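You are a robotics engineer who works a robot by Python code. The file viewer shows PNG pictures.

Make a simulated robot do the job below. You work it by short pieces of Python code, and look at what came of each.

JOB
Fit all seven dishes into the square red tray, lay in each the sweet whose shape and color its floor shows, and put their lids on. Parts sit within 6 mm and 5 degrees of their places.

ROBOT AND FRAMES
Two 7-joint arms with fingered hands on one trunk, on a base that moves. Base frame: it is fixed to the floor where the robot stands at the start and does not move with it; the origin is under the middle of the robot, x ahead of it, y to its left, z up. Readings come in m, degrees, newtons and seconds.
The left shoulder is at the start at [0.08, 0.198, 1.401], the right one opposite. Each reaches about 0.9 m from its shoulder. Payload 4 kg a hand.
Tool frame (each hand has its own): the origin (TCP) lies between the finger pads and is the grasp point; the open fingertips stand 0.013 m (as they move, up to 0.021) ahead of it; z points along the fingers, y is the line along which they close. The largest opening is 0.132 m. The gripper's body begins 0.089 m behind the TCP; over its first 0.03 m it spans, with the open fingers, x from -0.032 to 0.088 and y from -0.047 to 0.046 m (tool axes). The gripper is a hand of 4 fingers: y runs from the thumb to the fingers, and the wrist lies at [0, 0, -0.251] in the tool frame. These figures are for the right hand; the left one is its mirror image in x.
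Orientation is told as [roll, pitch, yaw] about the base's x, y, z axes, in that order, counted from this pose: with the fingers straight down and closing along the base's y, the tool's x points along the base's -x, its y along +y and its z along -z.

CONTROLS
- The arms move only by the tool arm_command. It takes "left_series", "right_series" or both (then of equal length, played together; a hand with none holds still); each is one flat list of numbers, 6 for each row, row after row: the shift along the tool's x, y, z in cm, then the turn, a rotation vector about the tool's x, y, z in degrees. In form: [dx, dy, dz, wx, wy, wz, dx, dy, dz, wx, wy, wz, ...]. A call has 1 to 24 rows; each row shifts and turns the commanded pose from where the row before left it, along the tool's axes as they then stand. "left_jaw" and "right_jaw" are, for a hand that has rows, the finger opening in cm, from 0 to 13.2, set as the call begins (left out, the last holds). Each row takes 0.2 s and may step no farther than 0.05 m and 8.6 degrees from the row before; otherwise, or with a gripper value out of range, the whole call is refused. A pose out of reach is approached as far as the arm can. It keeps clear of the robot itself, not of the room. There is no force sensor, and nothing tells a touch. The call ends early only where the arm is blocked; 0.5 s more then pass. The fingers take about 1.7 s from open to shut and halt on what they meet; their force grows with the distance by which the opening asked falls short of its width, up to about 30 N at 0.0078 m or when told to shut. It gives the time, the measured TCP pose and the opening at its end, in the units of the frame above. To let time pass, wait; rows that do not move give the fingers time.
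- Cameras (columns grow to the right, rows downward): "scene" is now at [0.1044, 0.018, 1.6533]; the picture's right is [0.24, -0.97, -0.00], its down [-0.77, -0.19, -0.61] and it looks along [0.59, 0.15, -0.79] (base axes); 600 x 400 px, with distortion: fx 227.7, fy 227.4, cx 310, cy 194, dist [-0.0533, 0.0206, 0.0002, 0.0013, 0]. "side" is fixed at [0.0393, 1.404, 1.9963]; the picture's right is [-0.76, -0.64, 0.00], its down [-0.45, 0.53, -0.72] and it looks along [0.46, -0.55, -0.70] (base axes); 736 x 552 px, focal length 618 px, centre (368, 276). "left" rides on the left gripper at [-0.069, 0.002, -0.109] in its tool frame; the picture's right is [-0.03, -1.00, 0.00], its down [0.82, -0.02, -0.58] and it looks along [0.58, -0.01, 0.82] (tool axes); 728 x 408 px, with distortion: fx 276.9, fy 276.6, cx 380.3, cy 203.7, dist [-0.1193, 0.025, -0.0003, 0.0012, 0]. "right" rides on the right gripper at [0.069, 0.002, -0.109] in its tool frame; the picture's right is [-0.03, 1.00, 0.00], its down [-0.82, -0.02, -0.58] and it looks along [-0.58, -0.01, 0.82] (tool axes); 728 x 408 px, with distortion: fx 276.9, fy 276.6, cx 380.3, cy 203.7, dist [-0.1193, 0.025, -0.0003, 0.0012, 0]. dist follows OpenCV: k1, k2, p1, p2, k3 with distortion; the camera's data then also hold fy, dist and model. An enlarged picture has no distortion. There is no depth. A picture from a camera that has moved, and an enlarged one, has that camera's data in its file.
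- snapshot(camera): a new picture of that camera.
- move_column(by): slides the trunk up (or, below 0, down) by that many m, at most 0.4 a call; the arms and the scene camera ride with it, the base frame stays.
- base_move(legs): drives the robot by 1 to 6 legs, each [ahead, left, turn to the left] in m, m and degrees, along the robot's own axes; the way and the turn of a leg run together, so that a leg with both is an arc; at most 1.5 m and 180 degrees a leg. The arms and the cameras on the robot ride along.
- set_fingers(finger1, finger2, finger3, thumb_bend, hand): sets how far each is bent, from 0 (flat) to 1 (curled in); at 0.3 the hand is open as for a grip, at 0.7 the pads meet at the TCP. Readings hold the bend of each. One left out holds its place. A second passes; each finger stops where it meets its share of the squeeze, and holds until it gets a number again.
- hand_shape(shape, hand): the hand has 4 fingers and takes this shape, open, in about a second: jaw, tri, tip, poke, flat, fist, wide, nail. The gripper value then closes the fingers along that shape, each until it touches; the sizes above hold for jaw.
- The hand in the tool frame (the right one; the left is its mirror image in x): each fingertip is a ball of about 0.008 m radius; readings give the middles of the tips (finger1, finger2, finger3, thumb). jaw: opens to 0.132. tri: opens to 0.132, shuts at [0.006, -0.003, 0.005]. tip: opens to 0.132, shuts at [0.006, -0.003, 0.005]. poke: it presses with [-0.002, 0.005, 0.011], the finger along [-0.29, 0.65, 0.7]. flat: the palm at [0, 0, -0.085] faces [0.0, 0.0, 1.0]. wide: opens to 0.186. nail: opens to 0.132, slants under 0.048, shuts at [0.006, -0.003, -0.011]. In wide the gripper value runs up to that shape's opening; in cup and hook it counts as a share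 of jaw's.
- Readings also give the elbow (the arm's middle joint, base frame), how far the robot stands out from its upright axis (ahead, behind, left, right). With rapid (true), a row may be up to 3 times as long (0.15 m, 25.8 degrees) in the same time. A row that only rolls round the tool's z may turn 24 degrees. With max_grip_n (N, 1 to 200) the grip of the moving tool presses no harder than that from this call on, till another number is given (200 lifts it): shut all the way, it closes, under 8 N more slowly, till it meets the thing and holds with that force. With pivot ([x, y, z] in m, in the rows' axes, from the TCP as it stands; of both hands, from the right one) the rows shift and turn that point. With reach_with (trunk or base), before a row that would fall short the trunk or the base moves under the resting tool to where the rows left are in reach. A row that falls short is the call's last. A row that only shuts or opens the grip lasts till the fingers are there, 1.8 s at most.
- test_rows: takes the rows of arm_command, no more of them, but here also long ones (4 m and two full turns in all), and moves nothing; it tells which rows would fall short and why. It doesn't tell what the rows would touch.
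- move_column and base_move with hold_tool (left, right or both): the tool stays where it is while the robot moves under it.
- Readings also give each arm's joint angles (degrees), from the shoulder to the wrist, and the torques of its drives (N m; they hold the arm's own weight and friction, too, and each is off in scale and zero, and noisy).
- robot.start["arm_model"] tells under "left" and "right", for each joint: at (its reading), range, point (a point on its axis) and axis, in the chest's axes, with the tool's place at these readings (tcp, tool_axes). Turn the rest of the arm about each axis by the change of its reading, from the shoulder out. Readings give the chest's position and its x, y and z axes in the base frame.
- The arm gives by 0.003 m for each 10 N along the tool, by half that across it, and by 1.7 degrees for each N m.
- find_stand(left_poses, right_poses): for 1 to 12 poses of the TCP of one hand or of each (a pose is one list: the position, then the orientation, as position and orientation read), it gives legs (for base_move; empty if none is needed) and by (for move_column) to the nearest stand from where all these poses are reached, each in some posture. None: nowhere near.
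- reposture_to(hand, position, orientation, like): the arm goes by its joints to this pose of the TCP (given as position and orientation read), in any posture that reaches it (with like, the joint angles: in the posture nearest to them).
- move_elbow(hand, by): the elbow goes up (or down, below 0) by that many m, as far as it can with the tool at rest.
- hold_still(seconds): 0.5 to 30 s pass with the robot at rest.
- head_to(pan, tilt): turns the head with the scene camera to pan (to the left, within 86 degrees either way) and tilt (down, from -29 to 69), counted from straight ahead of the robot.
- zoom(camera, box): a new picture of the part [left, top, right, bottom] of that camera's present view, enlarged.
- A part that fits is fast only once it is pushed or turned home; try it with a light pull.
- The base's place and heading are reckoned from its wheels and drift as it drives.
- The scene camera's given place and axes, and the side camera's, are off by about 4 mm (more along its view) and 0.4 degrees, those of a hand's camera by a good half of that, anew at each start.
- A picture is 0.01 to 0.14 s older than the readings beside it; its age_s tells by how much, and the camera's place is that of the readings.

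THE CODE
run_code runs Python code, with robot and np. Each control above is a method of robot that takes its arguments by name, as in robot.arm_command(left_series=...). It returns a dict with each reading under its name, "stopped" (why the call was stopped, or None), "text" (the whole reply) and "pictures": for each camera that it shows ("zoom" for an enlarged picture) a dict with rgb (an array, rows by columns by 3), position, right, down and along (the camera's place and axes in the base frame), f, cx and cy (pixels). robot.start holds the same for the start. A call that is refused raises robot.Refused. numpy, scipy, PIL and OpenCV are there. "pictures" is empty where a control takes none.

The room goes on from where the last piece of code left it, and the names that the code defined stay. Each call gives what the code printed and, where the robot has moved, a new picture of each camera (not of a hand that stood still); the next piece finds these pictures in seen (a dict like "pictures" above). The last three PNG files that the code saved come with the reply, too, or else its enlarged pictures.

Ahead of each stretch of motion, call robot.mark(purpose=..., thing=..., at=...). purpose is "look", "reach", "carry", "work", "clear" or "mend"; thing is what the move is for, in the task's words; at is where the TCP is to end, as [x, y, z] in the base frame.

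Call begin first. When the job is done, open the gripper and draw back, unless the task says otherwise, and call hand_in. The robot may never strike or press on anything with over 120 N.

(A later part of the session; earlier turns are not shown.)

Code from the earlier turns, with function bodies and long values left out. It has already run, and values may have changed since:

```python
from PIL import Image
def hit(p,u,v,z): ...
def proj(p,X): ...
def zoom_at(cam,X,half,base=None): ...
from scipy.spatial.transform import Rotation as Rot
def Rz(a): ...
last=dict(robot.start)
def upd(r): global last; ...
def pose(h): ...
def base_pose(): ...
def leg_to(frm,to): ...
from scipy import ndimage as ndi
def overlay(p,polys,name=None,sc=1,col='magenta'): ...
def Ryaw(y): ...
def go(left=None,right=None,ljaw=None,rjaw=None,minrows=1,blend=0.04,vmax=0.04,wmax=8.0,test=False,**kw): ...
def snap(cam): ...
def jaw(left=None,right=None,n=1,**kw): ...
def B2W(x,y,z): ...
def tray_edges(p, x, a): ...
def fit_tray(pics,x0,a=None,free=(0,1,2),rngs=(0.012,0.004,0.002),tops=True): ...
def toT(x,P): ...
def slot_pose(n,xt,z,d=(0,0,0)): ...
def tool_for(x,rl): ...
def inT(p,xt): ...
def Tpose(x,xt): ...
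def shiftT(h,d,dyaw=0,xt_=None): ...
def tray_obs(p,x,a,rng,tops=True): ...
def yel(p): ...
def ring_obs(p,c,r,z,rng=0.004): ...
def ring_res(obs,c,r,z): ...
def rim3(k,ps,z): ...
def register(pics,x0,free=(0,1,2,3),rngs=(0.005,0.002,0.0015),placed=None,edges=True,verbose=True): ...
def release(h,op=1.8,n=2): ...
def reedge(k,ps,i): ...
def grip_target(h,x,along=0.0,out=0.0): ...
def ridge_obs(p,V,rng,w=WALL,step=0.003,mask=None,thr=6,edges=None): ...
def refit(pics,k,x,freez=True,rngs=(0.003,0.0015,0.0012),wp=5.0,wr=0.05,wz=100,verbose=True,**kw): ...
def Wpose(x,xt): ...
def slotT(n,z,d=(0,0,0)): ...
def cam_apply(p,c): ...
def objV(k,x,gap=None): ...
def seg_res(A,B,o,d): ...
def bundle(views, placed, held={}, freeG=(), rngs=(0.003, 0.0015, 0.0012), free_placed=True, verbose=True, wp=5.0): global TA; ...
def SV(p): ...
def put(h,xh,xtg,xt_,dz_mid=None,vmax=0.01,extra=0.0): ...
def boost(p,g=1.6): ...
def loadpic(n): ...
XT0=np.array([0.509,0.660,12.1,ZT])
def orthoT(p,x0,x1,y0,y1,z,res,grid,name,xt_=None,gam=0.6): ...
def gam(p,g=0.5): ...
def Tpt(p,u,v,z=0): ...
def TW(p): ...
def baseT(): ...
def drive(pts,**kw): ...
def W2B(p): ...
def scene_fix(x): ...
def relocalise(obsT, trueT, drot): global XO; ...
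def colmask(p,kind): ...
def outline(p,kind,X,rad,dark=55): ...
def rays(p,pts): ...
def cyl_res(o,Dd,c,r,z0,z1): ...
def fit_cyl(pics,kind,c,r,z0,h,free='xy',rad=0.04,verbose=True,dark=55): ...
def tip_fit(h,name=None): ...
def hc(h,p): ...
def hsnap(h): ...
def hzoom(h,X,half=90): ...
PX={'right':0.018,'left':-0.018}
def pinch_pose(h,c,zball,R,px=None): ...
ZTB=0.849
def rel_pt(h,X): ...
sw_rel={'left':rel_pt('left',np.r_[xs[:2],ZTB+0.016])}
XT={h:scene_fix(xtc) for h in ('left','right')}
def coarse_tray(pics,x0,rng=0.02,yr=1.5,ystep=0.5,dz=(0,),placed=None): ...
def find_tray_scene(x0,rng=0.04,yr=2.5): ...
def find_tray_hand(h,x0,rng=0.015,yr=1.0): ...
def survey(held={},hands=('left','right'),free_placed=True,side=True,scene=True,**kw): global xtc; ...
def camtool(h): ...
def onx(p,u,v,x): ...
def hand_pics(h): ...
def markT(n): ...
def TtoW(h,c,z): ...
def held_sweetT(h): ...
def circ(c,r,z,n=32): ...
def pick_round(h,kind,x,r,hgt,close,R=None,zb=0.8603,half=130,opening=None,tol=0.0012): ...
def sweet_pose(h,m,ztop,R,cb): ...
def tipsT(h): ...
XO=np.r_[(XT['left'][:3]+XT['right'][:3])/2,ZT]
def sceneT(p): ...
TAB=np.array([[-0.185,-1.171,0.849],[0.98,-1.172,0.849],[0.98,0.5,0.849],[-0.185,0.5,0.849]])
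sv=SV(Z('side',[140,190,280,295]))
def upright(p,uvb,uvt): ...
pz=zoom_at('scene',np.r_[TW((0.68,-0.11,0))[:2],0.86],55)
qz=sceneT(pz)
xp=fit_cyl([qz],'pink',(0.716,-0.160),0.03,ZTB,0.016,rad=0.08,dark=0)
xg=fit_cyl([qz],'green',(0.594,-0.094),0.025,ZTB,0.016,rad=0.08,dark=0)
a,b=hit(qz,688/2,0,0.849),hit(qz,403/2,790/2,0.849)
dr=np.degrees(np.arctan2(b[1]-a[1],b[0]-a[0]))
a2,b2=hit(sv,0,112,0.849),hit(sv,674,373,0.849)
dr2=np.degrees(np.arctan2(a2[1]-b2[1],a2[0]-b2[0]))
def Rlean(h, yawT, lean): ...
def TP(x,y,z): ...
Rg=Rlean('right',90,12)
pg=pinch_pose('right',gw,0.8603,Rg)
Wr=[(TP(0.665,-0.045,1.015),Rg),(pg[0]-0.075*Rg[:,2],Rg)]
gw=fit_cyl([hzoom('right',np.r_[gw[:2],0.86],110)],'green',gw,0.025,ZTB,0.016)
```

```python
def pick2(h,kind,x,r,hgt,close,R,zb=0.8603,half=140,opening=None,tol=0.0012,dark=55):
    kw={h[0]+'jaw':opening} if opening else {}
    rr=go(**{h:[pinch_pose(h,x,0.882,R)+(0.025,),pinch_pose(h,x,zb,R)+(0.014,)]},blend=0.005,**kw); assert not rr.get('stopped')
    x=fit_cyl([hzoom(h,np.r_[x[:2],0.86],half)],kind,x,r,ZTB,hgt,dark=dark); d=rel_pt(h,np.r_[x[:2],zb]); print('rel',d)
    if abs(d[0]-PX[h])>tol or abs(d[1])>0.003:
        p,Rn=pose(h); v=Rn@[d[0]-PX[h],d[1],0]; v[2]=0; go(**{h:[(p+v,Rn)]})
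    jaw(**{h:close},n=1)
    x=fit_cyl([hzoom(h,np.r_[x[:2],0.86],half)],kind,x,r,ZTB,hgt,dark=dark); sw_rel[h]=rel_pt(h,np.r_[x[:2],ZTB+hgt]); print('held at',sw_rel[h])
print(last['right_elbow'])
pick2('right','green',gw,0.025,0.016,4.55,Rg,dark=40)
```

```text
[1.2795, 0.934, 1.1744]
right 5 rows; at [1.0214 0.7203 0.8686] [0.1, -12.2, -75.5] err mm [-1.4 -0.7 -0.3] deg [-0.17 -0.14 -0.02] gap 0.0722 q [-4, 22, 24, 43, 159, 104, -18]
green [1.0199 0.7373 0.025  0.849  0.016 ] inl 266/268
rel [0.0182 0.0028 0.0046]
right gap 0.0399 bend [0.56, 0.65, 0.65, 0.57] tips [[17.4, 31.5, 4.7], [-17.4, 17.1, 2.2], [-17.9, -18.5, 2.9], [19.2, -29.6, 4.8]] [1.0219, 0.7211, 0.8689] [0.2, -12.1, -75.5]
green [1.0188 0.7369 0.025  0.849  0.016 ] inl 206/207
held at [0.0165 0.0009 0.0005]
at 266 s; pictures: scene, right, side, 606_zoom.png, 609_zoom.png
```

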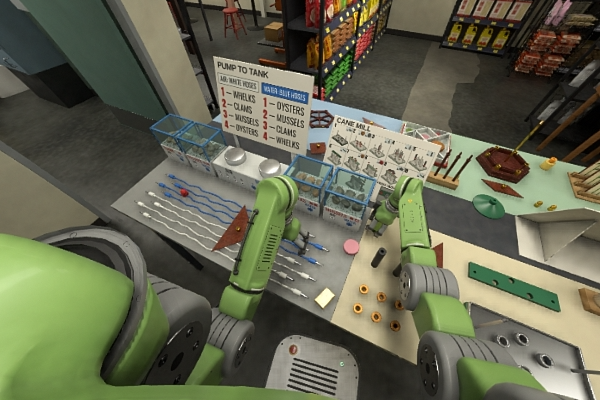

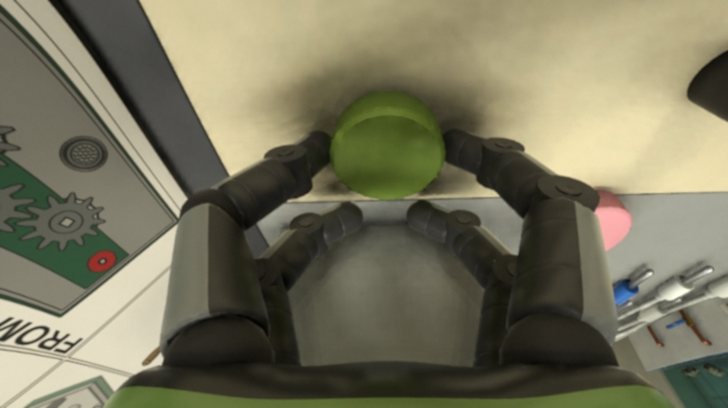

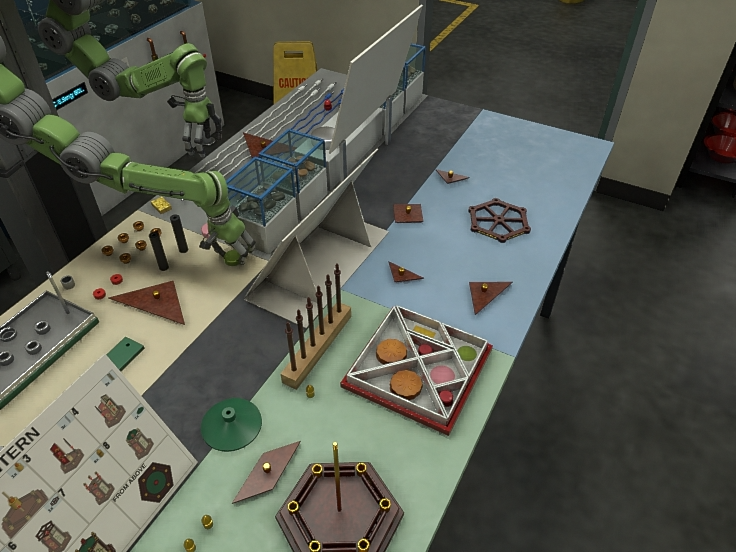

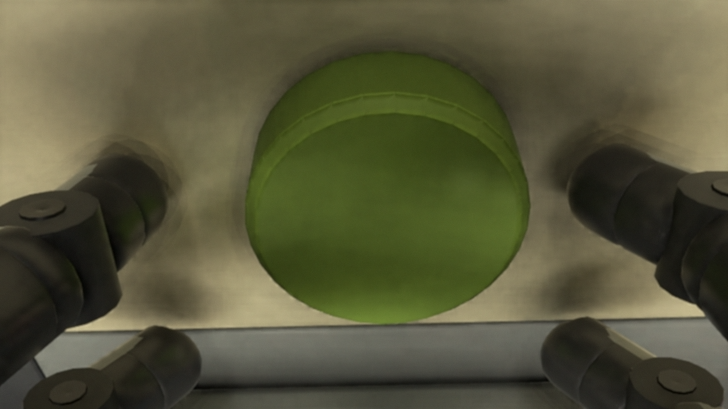

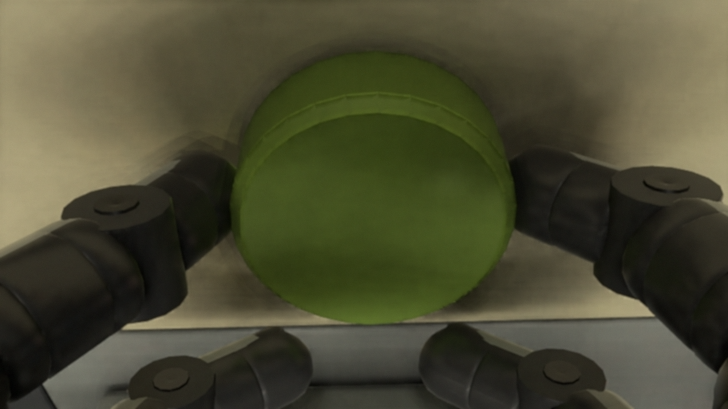

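```python
p,R=pose('right')
Rg2=Rlean('right',baseT()[2]-90,12)
Wr=[(p-0.085*R[:,2],R,0.025),(TP(0.665,-0.04,1.04),R),(B2W(0.40,-0.21,1.04),Rg2)]
Rp=Rlean('left',20,10); pw=TW((0.715,-0.160,0))[:2]
pp=pinch_pose('left',pw,0.8603,Rp)
Wl=[(TP(0.765,-0.185,0.99),Rp),(pp[0]-0.07*Rp[:,2],Rp)]
t=go(left=Wl,right=Wr,test=True)
if 'fall short' not in t['text']:
    robot.mark(purpose='reach',thing='pink sweet (green sweet carried in the right hand)',at=[float(v) for v in pp[0]])
    go(left=Wl,right=Wr)
    pw=fit_cyl([hzoom('left',np.r_[pw[:2],0.86],120)],'pink',pw,0.03,ZTB,0.016); print(toT(XO,pw))
```

```text
12 rows; right hand would fall short: row 11 (row 11: the arm would meet the robot's body; short by 0.008 m and 1.0 degrees; no clear posture reaches the last pose from here; it does with the base 0.0 m ahead and 0.1 to the left; it does with the tool turned by [-6.0, 13.0, -3.0] degrees about the base axes; with reach_with the robot looks for a place from which the rows are in reach)
left fingertips at the last pose, as now bent (base frame): [[1.137, 0.75, 0.929], [1.107, 0.73, 0.936], [1.162, 0.651, 0.935], [1.191, 0.671, 0.929]]
right fingertips at the last pose, as now bent (base frame): [[1.182, 0.928, 1.03], [1.184, 0.891, 1.04], [1.152, 0.875, 1.04], [1.126, 0.902, 1.03]]
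at 266 s; pictures: scene, side
```

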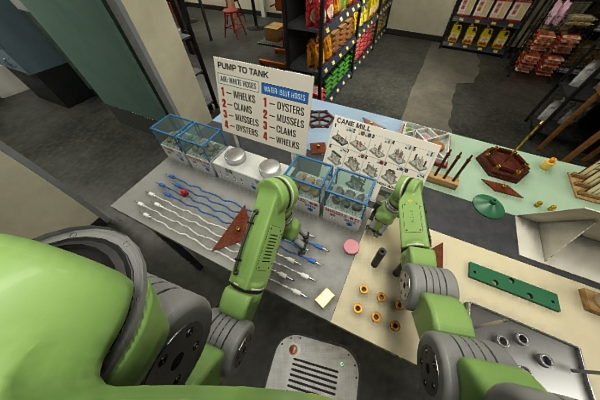

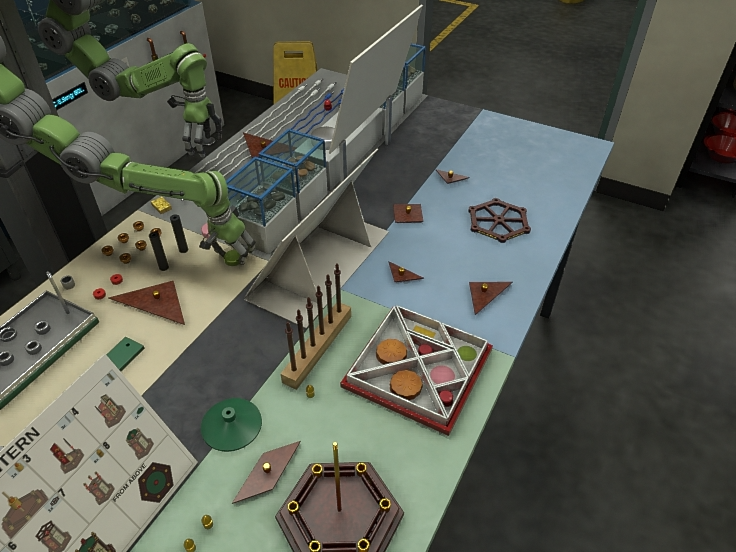

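```python
Wr=[(p-0.085*R[:,2],R,0.025),(TP(0.655,-0.04,1.035),R),(B2W(0.45,-0.21,1.035),Rg2)]
t=go(left=Wl,right=Wr,test=True)
if 'fall short' not in t['text']:
    robot.mark(purpose='reach',thing='pink sweet (green sweet carried in the right hand)',at=[float(v) for v in pp[0]])
    go(left=Wl,right=Wr)
    pw=fit_cyl([hzoom('left',np.r_[pw[:2],0.86],120)],'pink',pw,0.03,ZTB,0.016); print(toT(XO,pw))
```

```text
11 rows; every row is in reach
left fingertips at the last pose, as now bent (base frame): [[1.136, 0.75, 0.929], [1.107, 0.73, 0.936], [1.161, 0.651, 0.935], [1.191, 0.671, 0.929]]
right fingertips at the last pose, as now bent (base frame): [[1.137, 0.906, 1.025], [1.139, 0.869, 1.035], [1.107, 0.853, 1.036], [1.081, 0.88, 1.025]]
left 11 rows; at [1.1477 0.6999 0.9376] [0.0, 10.0, 34.5] err mm [-2.2 -1.5  0.3] deg [-0.    0.   -0.04] gap 0.0801 q [-33, 3, 35, 70, 130, 125, 86]
right 11 rows; at [1.1148 0.8783 1.0342] [-0.4, -11.8, -64.1] err mm [ 0.9  1.3 -0.8] deg [ 0.01  0.44 -0.08] gap 0.0444 q [10, -27, 80, 62, 125, 157, -72]
pink [1.1552 0.7042 0.03   0.849  0.016 ] inl 169/169
[ 0.7165 -0.1602]
at 270 s; pictures: scene, right, left, side, 616_zoom.png
```

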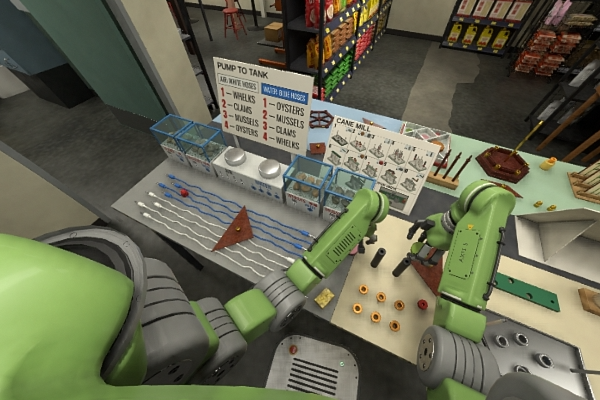

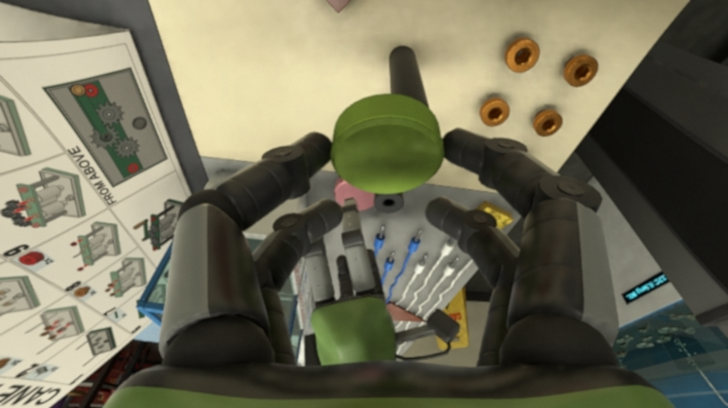

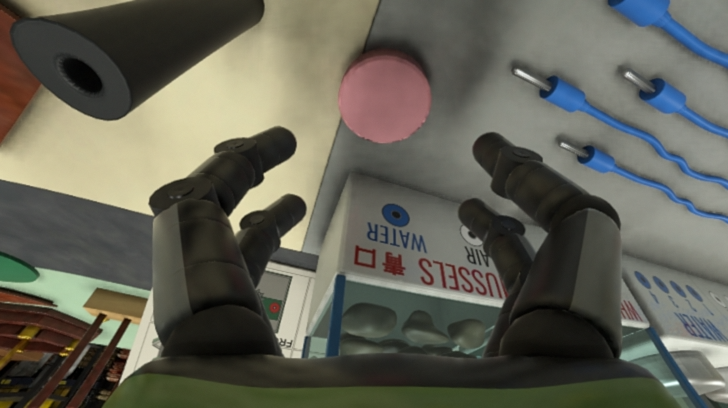

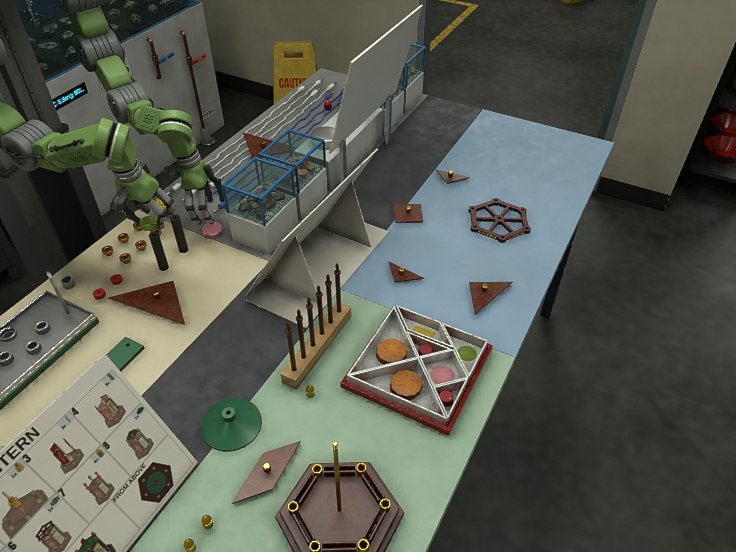

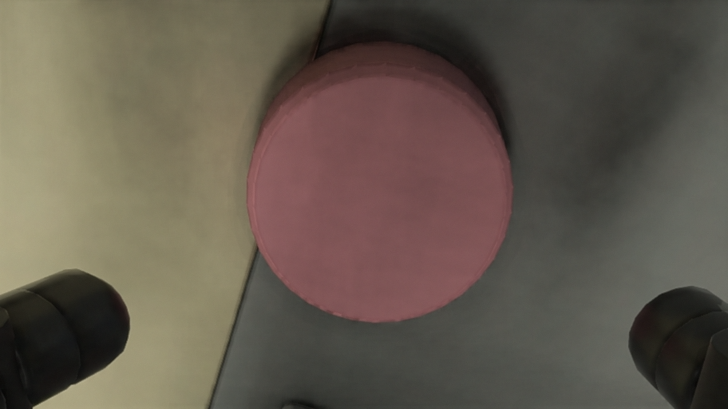

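```python
pick2('left','pink',pw,0.03,0.016,5.55,Rp,half=150,dark=30)
# measure the yellow bar and both large lids for the next trips (no motion)
snap('scene')
qy=sceneT(zoom_at('scene',TP(0.919,-0.178,0.86),22)); qa=sceneT(zoom_at('scene',TP(0.81,-0.60,0.86),45))
Image.fromarray(qa['rgb']).save('a.png')
```

```text
left 5 rows; at [1.1443 0.6961 0.8675] [-0.1, 10.0, 34.5] err mm [ 3.   1.4 -0.8] deg [-0.08 -0.06 -0.02] gap 0.0801 q [-32, 8, 25, 65, 138, 109, 95]
pink [1.1488 0.7015 0.03   0.849  0.016 ] inl 117/456
rel [-0.0079  0.0019  0.0059]
left 1 rows; at [1.1337 0.6911 0.8679] [-0.1, 10.0, 34.5] err mm [-1.3 -1.   0.4] deg [0. 0. 0.] gap 0.0801 q [-31, 10, 22, 65, 139, 108, 95]
left gap 0.0542 bend [0.53, 0.54, 0.54, 0.54] tips [[-17.5, 37.7, 6.4], [17.5, 34.8, 4.9], [18.5, -35.5, 4.9], [-18.4, -36.0, 5.7]] [1.1347, 0.6911, 0.868] [0.0, 10.0, 34.5]
pink [1.1537 0.7056 0.03   0.849  0.016 ] inl 176/176
held at [-0.024   0.0011 -0.0012]
at 273 s; pictures: scene, left, side, a.png
```

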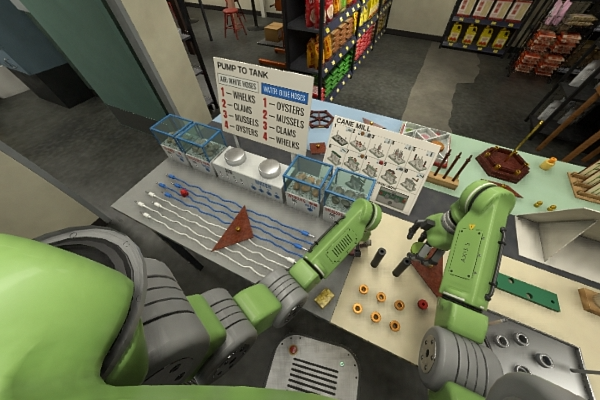

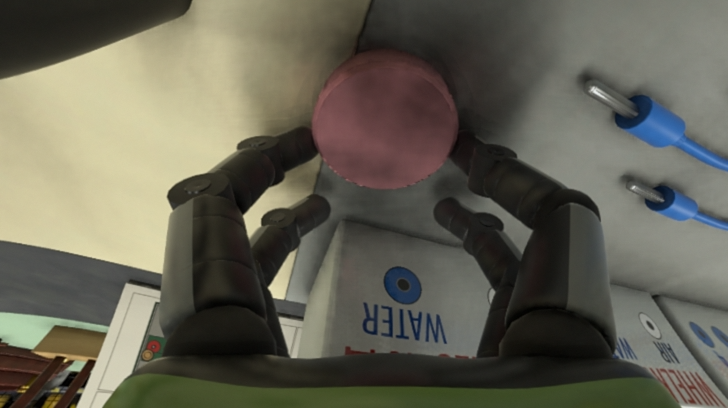

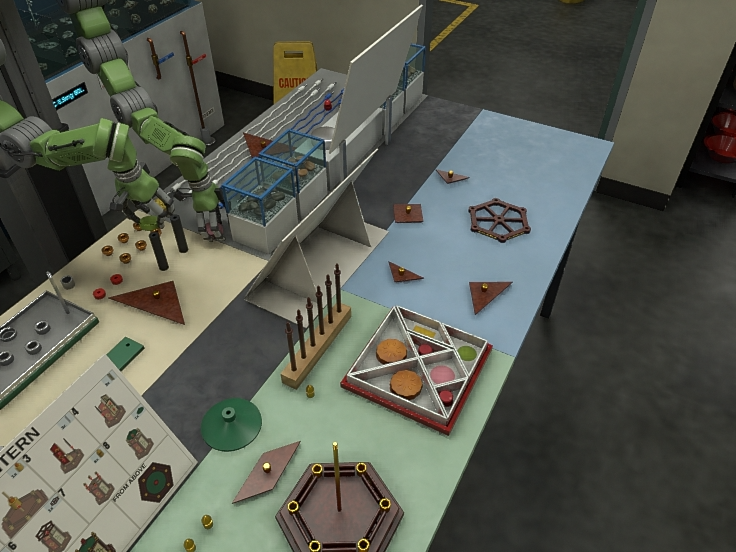

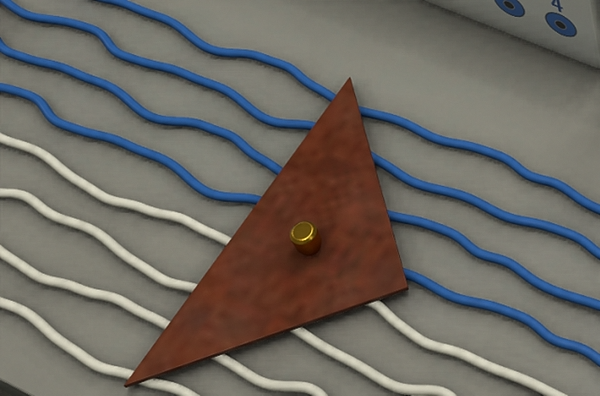

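```python
h='left'; p,R=pose(h); v=R@[-0.0062,0.0005,0]; v[2]=0
robot.mark(purpose='mend',thing='pink sweet (pinch off centre)',at=[float(x) for x in p+v])
d=R.T@v*100
upd(robot.arm_command(left_series=[0.]*6+[0.]*6+[float(d[0]),float(d[1]),float(d[2]),0,0,0],left_jaw=6.8))
q=hzoom(h,np.r_[pw[:2],0.86],150)
x=fit_cyl([q],'pink',pw,0.03,ZTB,0.016,dark=30); d=rel_pt(h,np.r_[x[:2],0.8603]); print('rel',d)
q['rgb']=(255*(q['rgb']/255.)**0.7).astype(np.uint8); overlay(q,[circ(x,0.03,0.864),circ(x,0.03,0.8495)],'a.png',col='cyan')
if abs(d[0]-PX[h])<0.002:
    jaw(left=5.55,n=1)
    x=fit_cyl([hzoom(h,np.r_[x[:2],0.86],150)],'pink',x,0.03,ZTB,0.016,dark=30); sw_rel[h]=rel_pt(h,np.r_[x[:2],ZTB+0.016]); print('held at',sw_rel[h])
```

```text
pink [1.1507 0.7056 0.03   0.849  0.016 ] inl 218/235
rel [-0.0173  0.0023  0.0054]
left gap 0.0482 bend [0.54, 0.63, 0.63, 0.54] tips [[-18.5, 35.3, 5.1], [18.3, 22.0, 3.3], [17.7, -21.5, 3.4], [-18.1, -34.5, 4.5]] [1.1387, 0.6944, 0.8685] [-0.1, 10.0, 34.5]
pink [1.1506 0.7067 0.03   0.849  0.016 ] inl 202/211
held at [-0.0171  0.0034  0.0005]
at 276 s; pictures: scene, left, side, a.png
```

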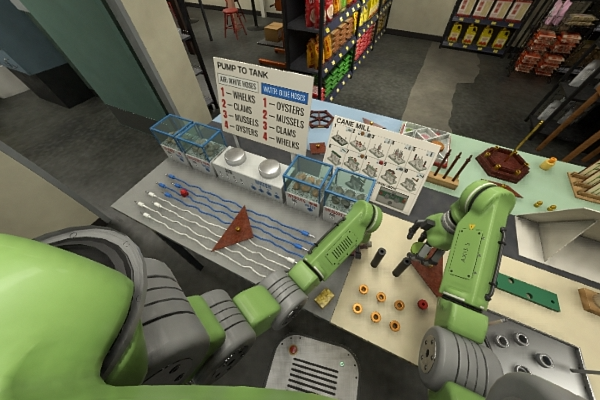

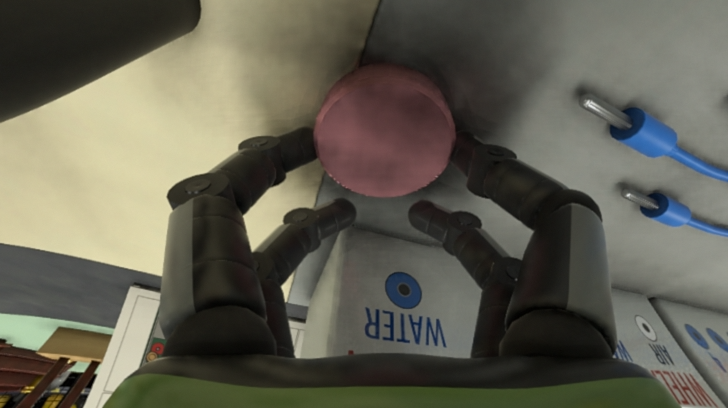

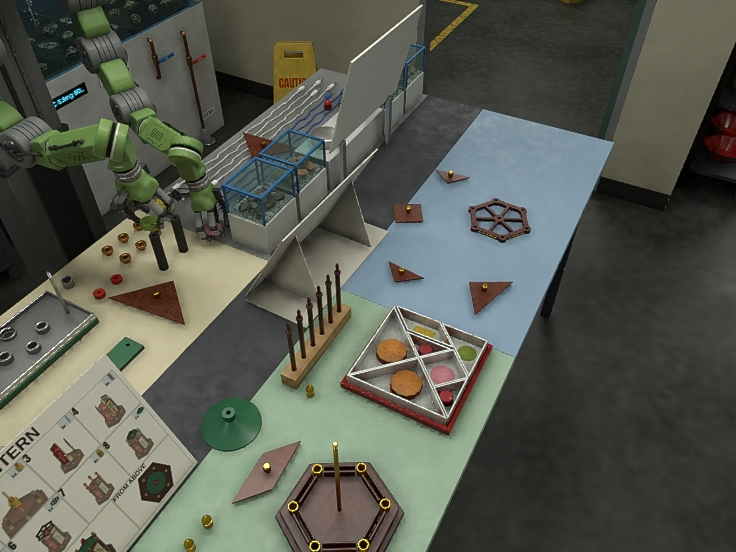

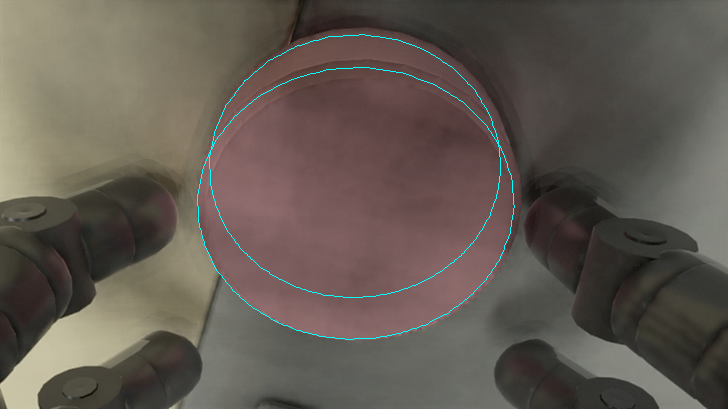

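```python
p,R=pose('left')
Rp2=Rlean('left',baseT()[2]+180,10)
robot.mark(purpose='carry',thing='pink and green sweets to the tray',at=[float(v) for v in np.r_[TW((-0.059,0,0))[:2],0.97]])
r=go(left=[(p-0.075*R[:,2],R,0.025),(B2W(0.42,0.13,1.01),Rp2)])
def sweep(to,pts,n=12):
    frm=base_pose(); leg=leg_to(frm,TW(to)); out=[]
    for s in np.linspace(0,1,n):
        t=np.radians(leg[2])*s; d=np.array(leg[:2])*s
        if abs(t)>1e-5: d=np.array([[np.sin(t),-(1-np.cos(t))],[1-np.cos(t),np.sin(t)]])/t@d
        b=frm[:2]+Rz(frm[2])@d; a=frm[2]+np.degrees(t)
        out.append(np.concatenate([toT(XO,b+Rz(a)@np.array(q)) for q in pts]))
    return np.array(out)
S=sweep((1.285,-1.129,90),[(0,0),(0.52,-0.21),(0.47,0.2)]); print(S.round(2))
print(last['left_fingertips'],last['right_fingertips'])
if not r.get('stopped') and S[1:,2].min()>0.68 and S[:,4].min()>0.7:
    drive([(1.285,-1.129,90)])
    p=snap('scene'); q=sceneT(p); overlay(q,[TAB],'a.png',sc=2)
```

```text
left 10 rows; at [1.2891 0.5839 1.0106] [0.3, 10.3, 25.9] err mm [-0.5 -0.   0.6] deg [ 0.13  0.4  -0.05] gap 0.0544 q [-13, -30, 58, 94, 120, 146, 43]
[[ 1.2  -0.1   0.65  0.    0.78 -0.39]
 [ 1.29 -0.17  0.76  0.02  0.83 -0.38]
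 [ 1.36 -0.25  0.87  0.02  0.87 -0.39]
 [ 1.42 -0.34  0.97  0.01  0.91 -0.4 ]
 [ 1.46 -0.44  1.08 -0.02  0.95 -0.42]
 [ 1.48 -0.54  1.17 -0.07  0.98 -0.44]
 [ 1.49 -0.65  1.26 -0.14  1.01 -0.47]
 [ 1.48 -0.76  1.34 -0.21  1.04 -0.5 ]
 [ 1.46 -0.86  1.4  -0.3   1.06 -0.54]
 [ 1.41 -0.96  1.45 -0.4   1.08 -0.58]
 [ 1.36 -1.05  1.48 -0.5   1.08 -0.62]
 [ 1.29 -1.13  1.5  -0.61  1.09 -0.66]]
[[-0.0183, 0.0376, 0.0052], [0.0189, 0.0335, 0.0047], [0.0177, -0.0331, 0.0046], [-0.0179, -0.0367, 0.0048]] [[0.0179, 0.033, 0.0052], [-0.0178, 0.0292, 0.0046], [-0.0179, -0.0289, 0.005], [0.0177, -0.0311, 0.0046]]
legs [[-0.817, 0.853, -101.353]]
at T [ 1.29  -1.12  90.827] t 284.4 [0.519, 0.275, 0.279, 0.331]
at 284 s; pictures: scene, right, left, side, a.png
```

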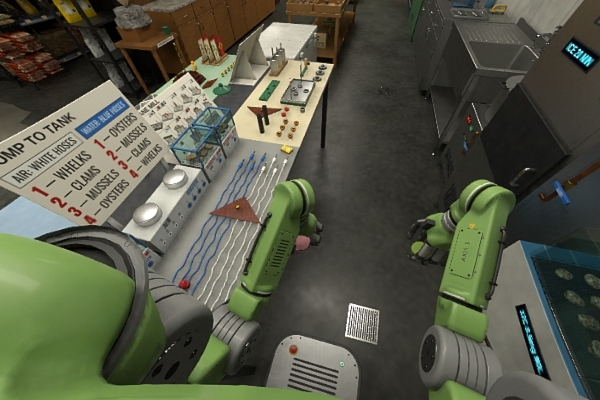

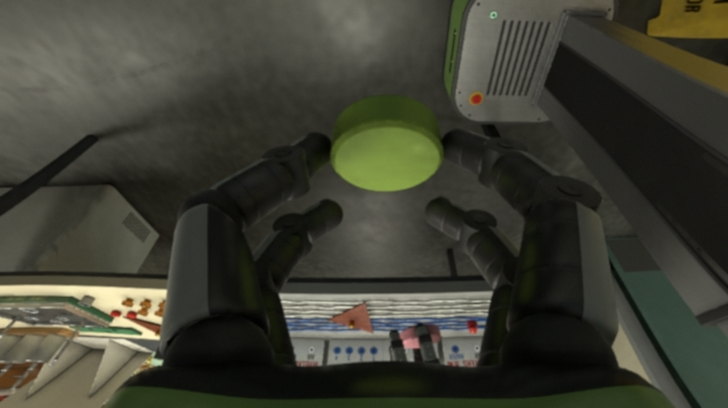

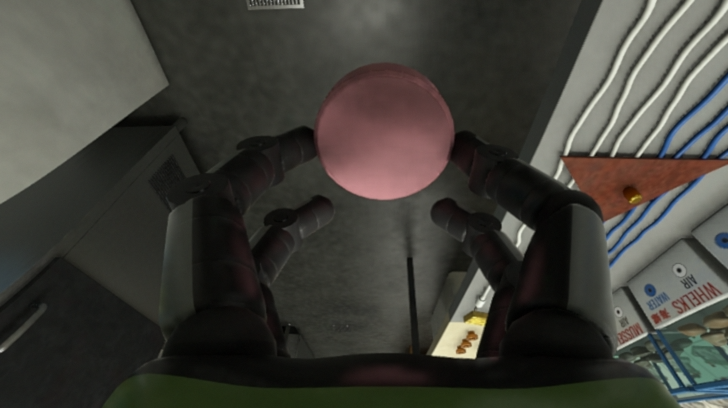

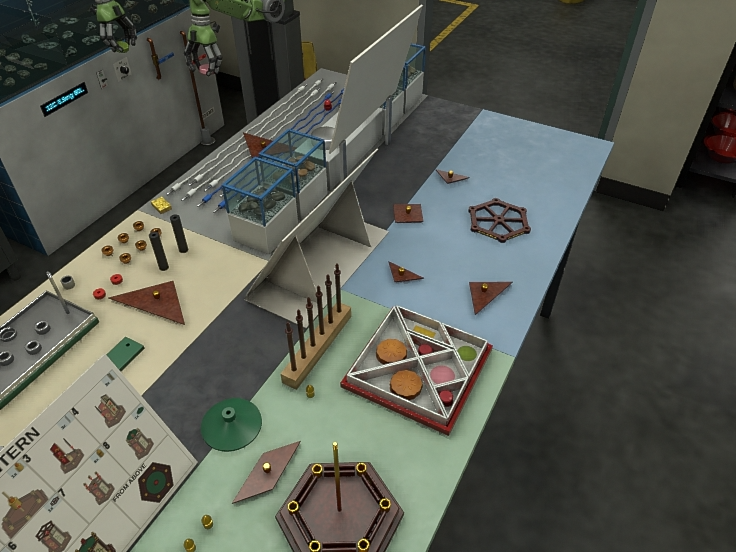

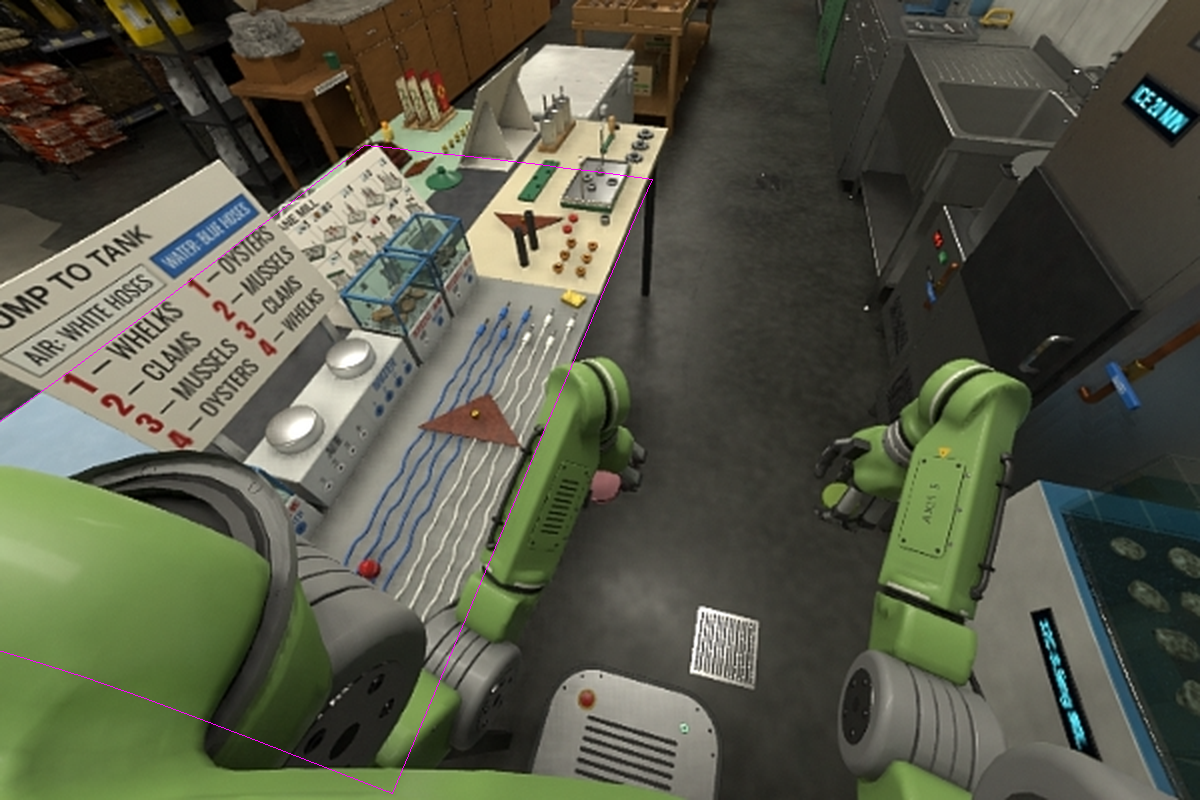

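```python
def edge_pts(q,ys,x0=0.98,w=0.05):
    g=ndi.gaussian_filter(q['rgb'].astype(float).mean(2),0.7); out=[]
    for y in ys:
        xs=np.linspace(x0-w,x0+w,101); uv=proj(q,np.c_[xs,np.full(101,y),np.full(101,0.849)])
        v=ndi.map_coordinates(g,[uv[:,1],uv[:,0]],order=1); d=np.gradient(ndi.gaussian_filter1d(v,2)); i=np.argmin(d); out.append((xs[i],y,d[i]))
    return np.array(out)
E=edge_pts(q,[-0.3,-0.25,-0.1,0,0.1,0.2,0.3,0.4,0.6,0.8]); print(E.round(3))
qy=sceneT(zoom_at('scene',TP(0.919,-0.178,0.86),22))
def blob(q,kind,z):
    m=ndi.binary_fill_holes(ndi.binary_opening(colmask(q,kind),iterations=2)); lab,n=ndi.label(m); i=1+np.argmax(ndi.sum(m,lab,range(1,n+1))); yy,xx=np.nonzero(lab==i); return hit(q,xx.mean(),yy.mean(),z)
yb=blob(qy,'yellow',0.857); print(yb, blob(SV(zoom_at('side',np.r_[XT0[:2]+Rz(XT0[2])@np.array([0.919,-0.178]),0.86],14)),'yellow',0.857))
```

```text
[[  0.971  -0.3    -8.49 ]
 [  0.937  -0.25   -8.004]
 [  0.969  -0.1   -11.118]
 [  0.968   0.    -11.312]
 [  0.966   0.1   -11.385]
 [  0.965   0.2    -9.533]
 [  0.962   0.3    -8.835]
 [  0.962   0.4    -8.478]
 [  0.957   0.6    -8.838]
 [  0.954   0.8    -7.816]]
[ 0.9161 -0.1787  0.857 ] [ 0.9201 -0.1808  0.857 ]
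at 284 s; pictures: 640_zoom.png, 641_zoom.png
```

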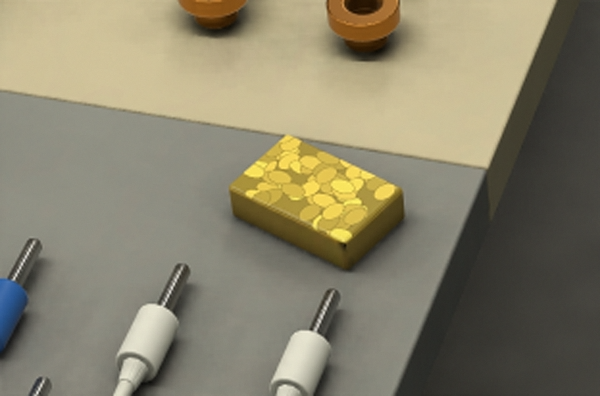

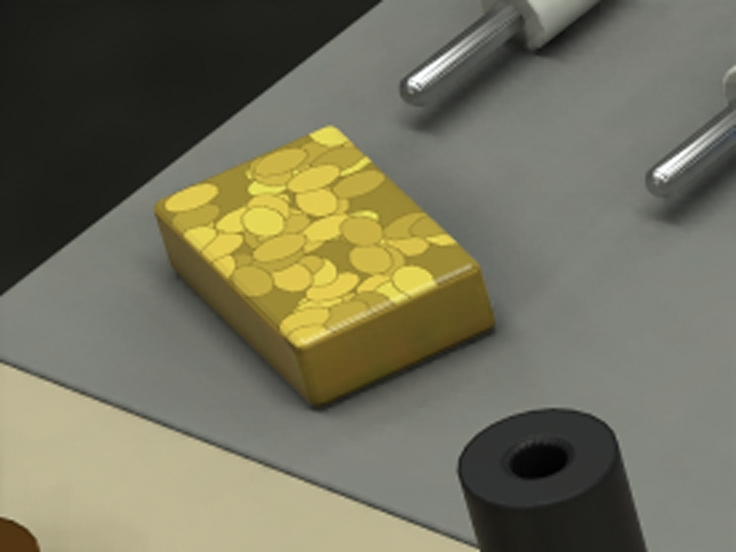

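```python
relocalise((0.9161,-0.1787),(0.920,-0.1808),0.9)
r=drive([(0.925,-1.484,0)])
p=snap('scene'); q=sceneT(p); overlay(q,[TAB,circ((1.348,-1.682),0.01,0)],'a.png',sc=2)
```

```text
XO [ 0.4182  0.6658 15.4405  0.8505] base [ 1.279 -1.128 89.927]
legs [[-0.558, -0.001, -89.927]]
at T [ 0.929 -1.486  0.695] t 288.4 [0.516, 0.275, 0.28, 0.33]
at 288 s; pictures: scene, right, left, side, a.png
```

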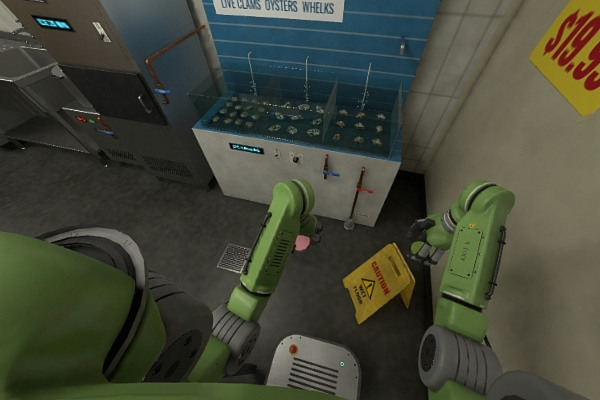

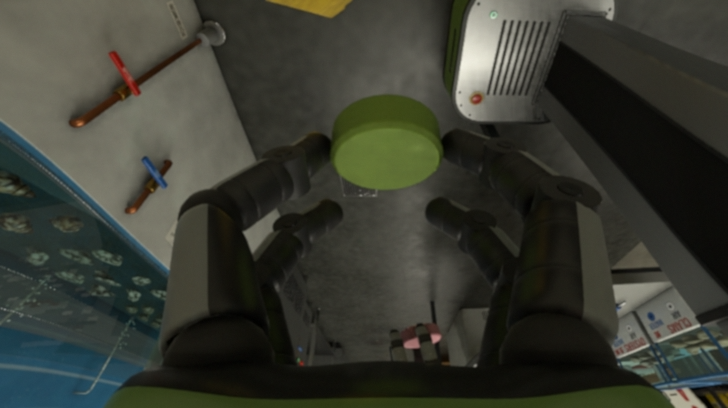

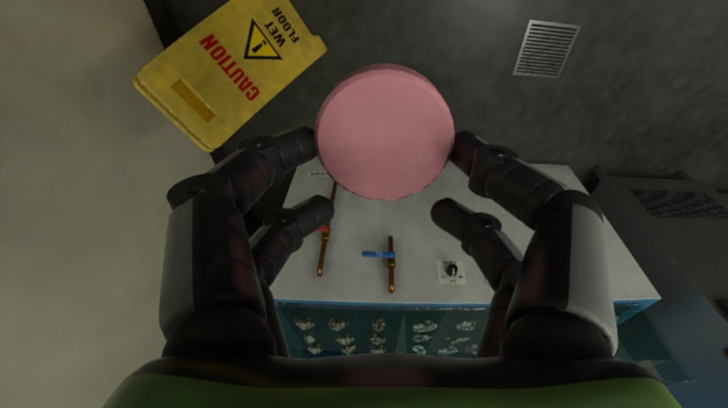

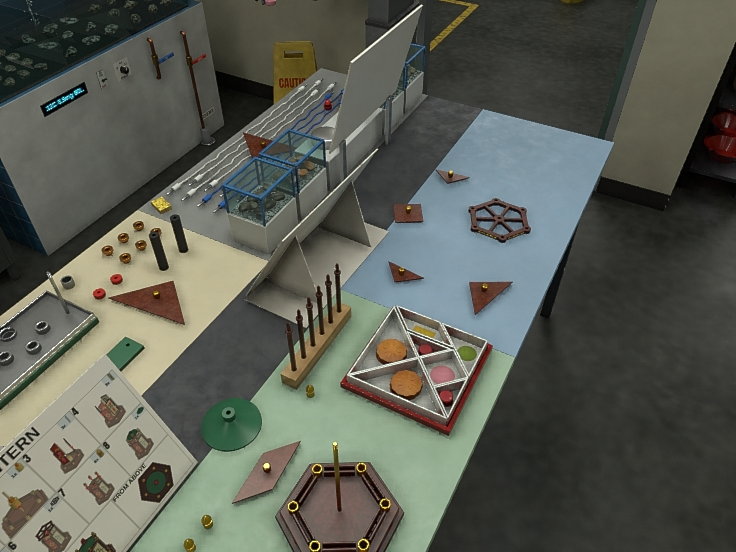

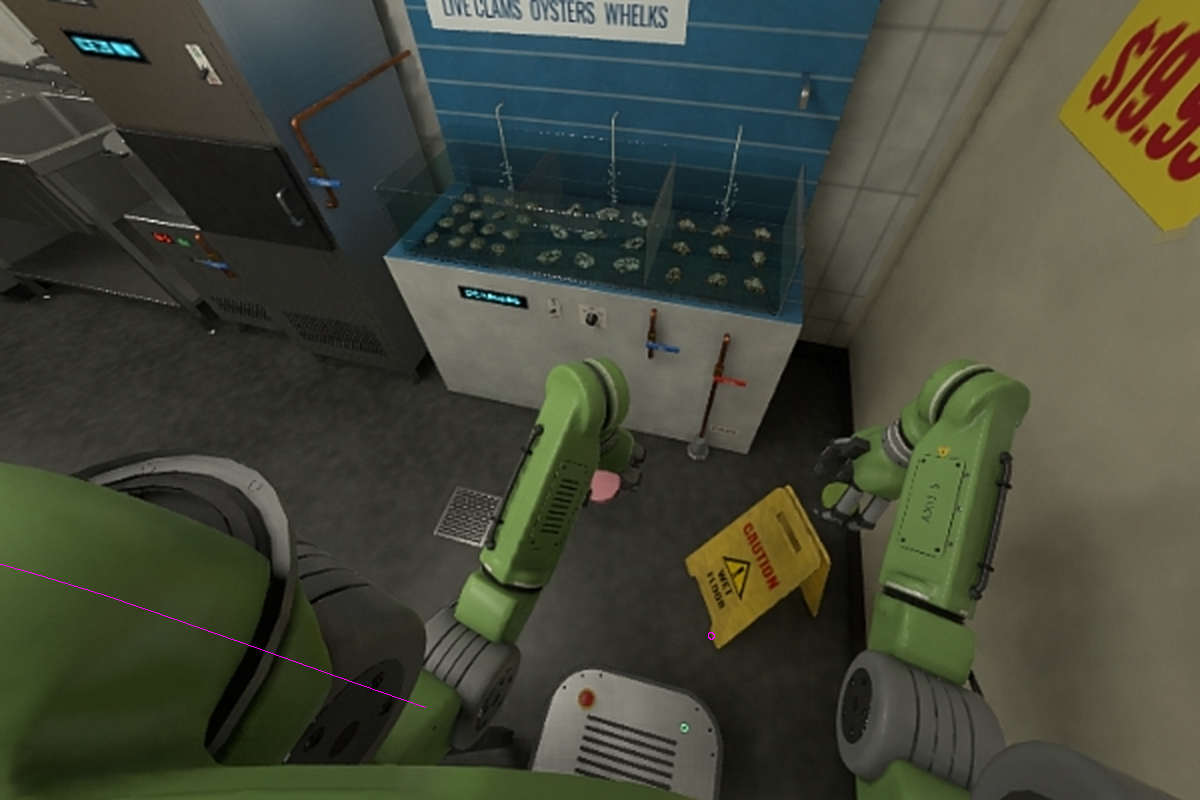

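```python
r=drive([(-0.56,-1.484,0)])
p=snap('scene'); q=sceneT(p); overlay(q,[TAB],'a.png',sc=2)
def edge_near(q,ys,x0=-0.185,w=0.05):
    g=ndi.gaussian_filter(q['rgb'].astype(float).mean(2),0.7); out=[]
    for y in ys:
        xs=np.linspace(x0-w,x0+w,101); uv=proj(q,np.c_[xs,np.full(101,y),np.full(101,0.849)])
        v=ndi.map_coordinates(g,[uv[:,1],uv[:,0]],order=1); d=np.gradient(ndi.gaussian_filter1d(v,2)); i=np.argmax(d); out.append((xs[i],y,d[i]))
    return np.array(out)
print(edge_near(q,[-1.1,-1.0,-0.9,-0.7,-0.5,-0.3,-0.2,0.0]).round(3))
```

```text
legs [[-1.489, 0.011, -0.695]]
at T [-0.532 -1.484  0.671] t 295.7 [0.517, 0.275, 0.28, 0.33]
[[-0.181 -1.1   10.046]
 [-0.182 -1.     9.787]
 [-0.183 -0.9    9.323]
 [-0.185 -0.7   10.675]
 [-0.189 -0.5   10.034]
 [-0.191 -0.3    9.474]
 [-0.192 -0.2    9.514]
 [-0.193  0.    10.265]]
at 296 s; pictures: scene, right, left, side, a.png
```

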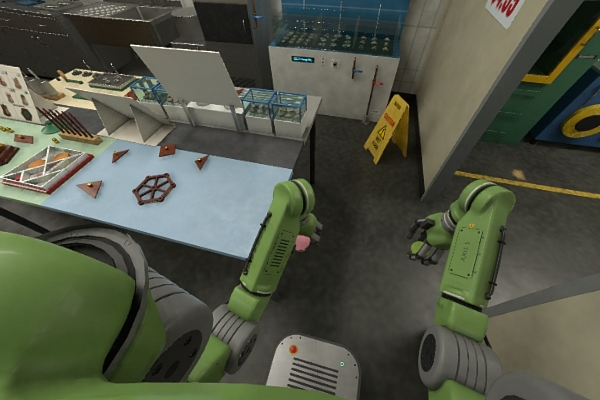

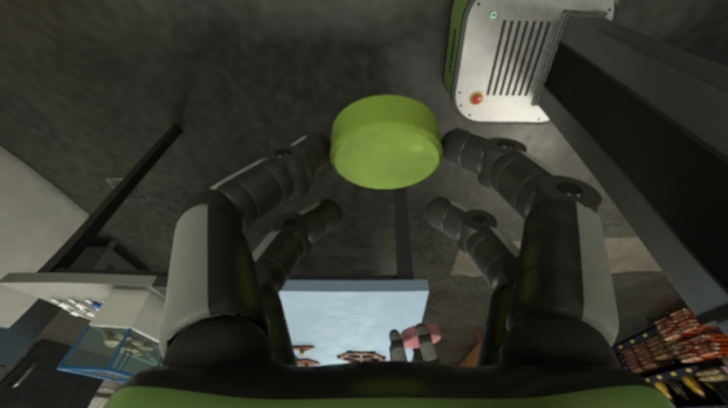

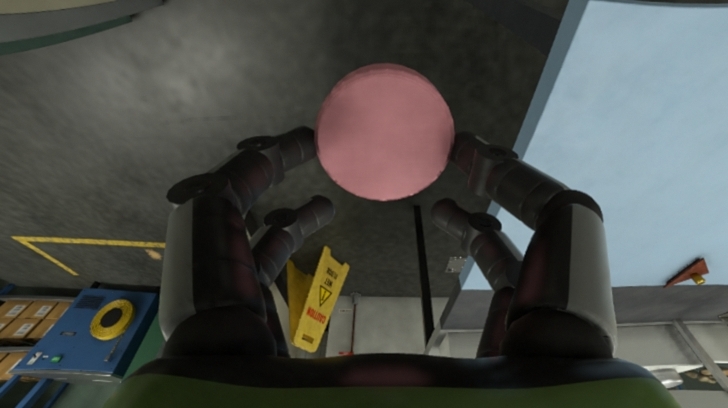

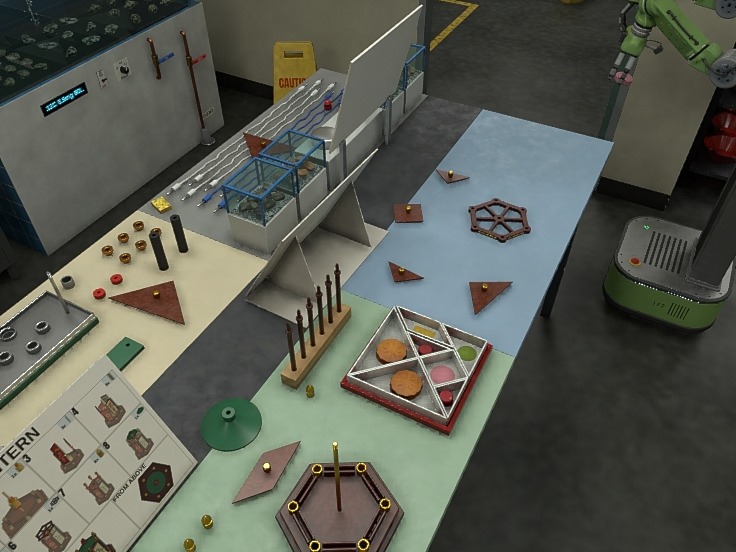

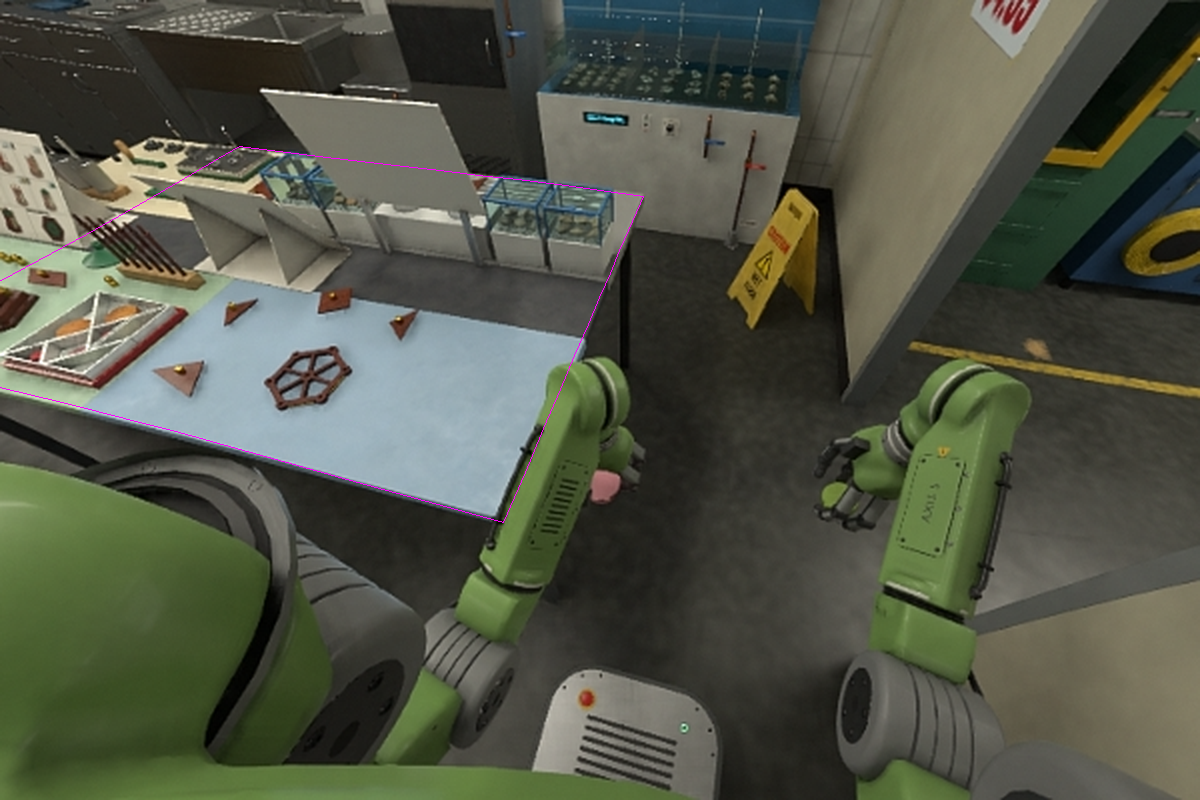

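```python
relocalise((-0.181,-1.1),(-0.185,-1.1),0.6)
r=drive([(-0.45,-0.01,0)])
xtc=find_tray_scene(XO); print(xtc,XO)
XT['left']=find_tray_hand('left',scene_fix(xtc)); XT['right']=find_tray_hand('right',scene_fix(xtc)); print(XT)
```

```text
XO [ 0.4104  0.6656 16.0405  0.8505] base [-0.54  -1.48   0.071]
legs [[0.091, 1.47, -0.071]]
at T [-0.437 -0.027 -0.286] t 303.7 [0.518, 0.275, 0.279, 0.331]
reg [ 0.4109  0.65   16.6611  0.8555] {'edge': (47, 85), 'ring': (2, 7), 'Lfar': (70, 95), 'M': (73, 75), 'Q': (64, 64), 'Si': (52, 52), 'Lleft': (62, 81), 'P': (54, 54), 'Sb': (56, 56)}
[ 0.4109  0.65   16.6611  0.8555] [ 0.4104  0.6656 16.0405  0.8505]
reg [ 0.4091  0.6607 16.9799  0.8521] {'edge': (10, 10), 'ring': (0, 0), 'Lfar': (97, 109), 'M': (38, 39), 'Q': (41, 41), 'Si': (64, 64), 'Lleft': (38, 42), 'P': (85, 87), 'Sb': (5, 5)}
reg [ 0.4084  0.6588 16.9283  0.8514] {'edge': (0, 0), 'ring': (0, 0), 'Lfar': (69, 111), 'M': (55, 59), 'Q': (31, 32), 'Si': (63, 63), 'Lleft': (31, 62), 'P': (113, 124), 'Sb': (27, 28)}
{'left': array([ 0.4091,  0.6607, 16.9799,  0.8521]), 'right': array([ 0.4084,  0.6588, 16.9283,  0.8514])}
at 304 s; pictures: scene, right, left, side, 656_zoom.png, 657_zoom.png, 658_zoom.png
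```

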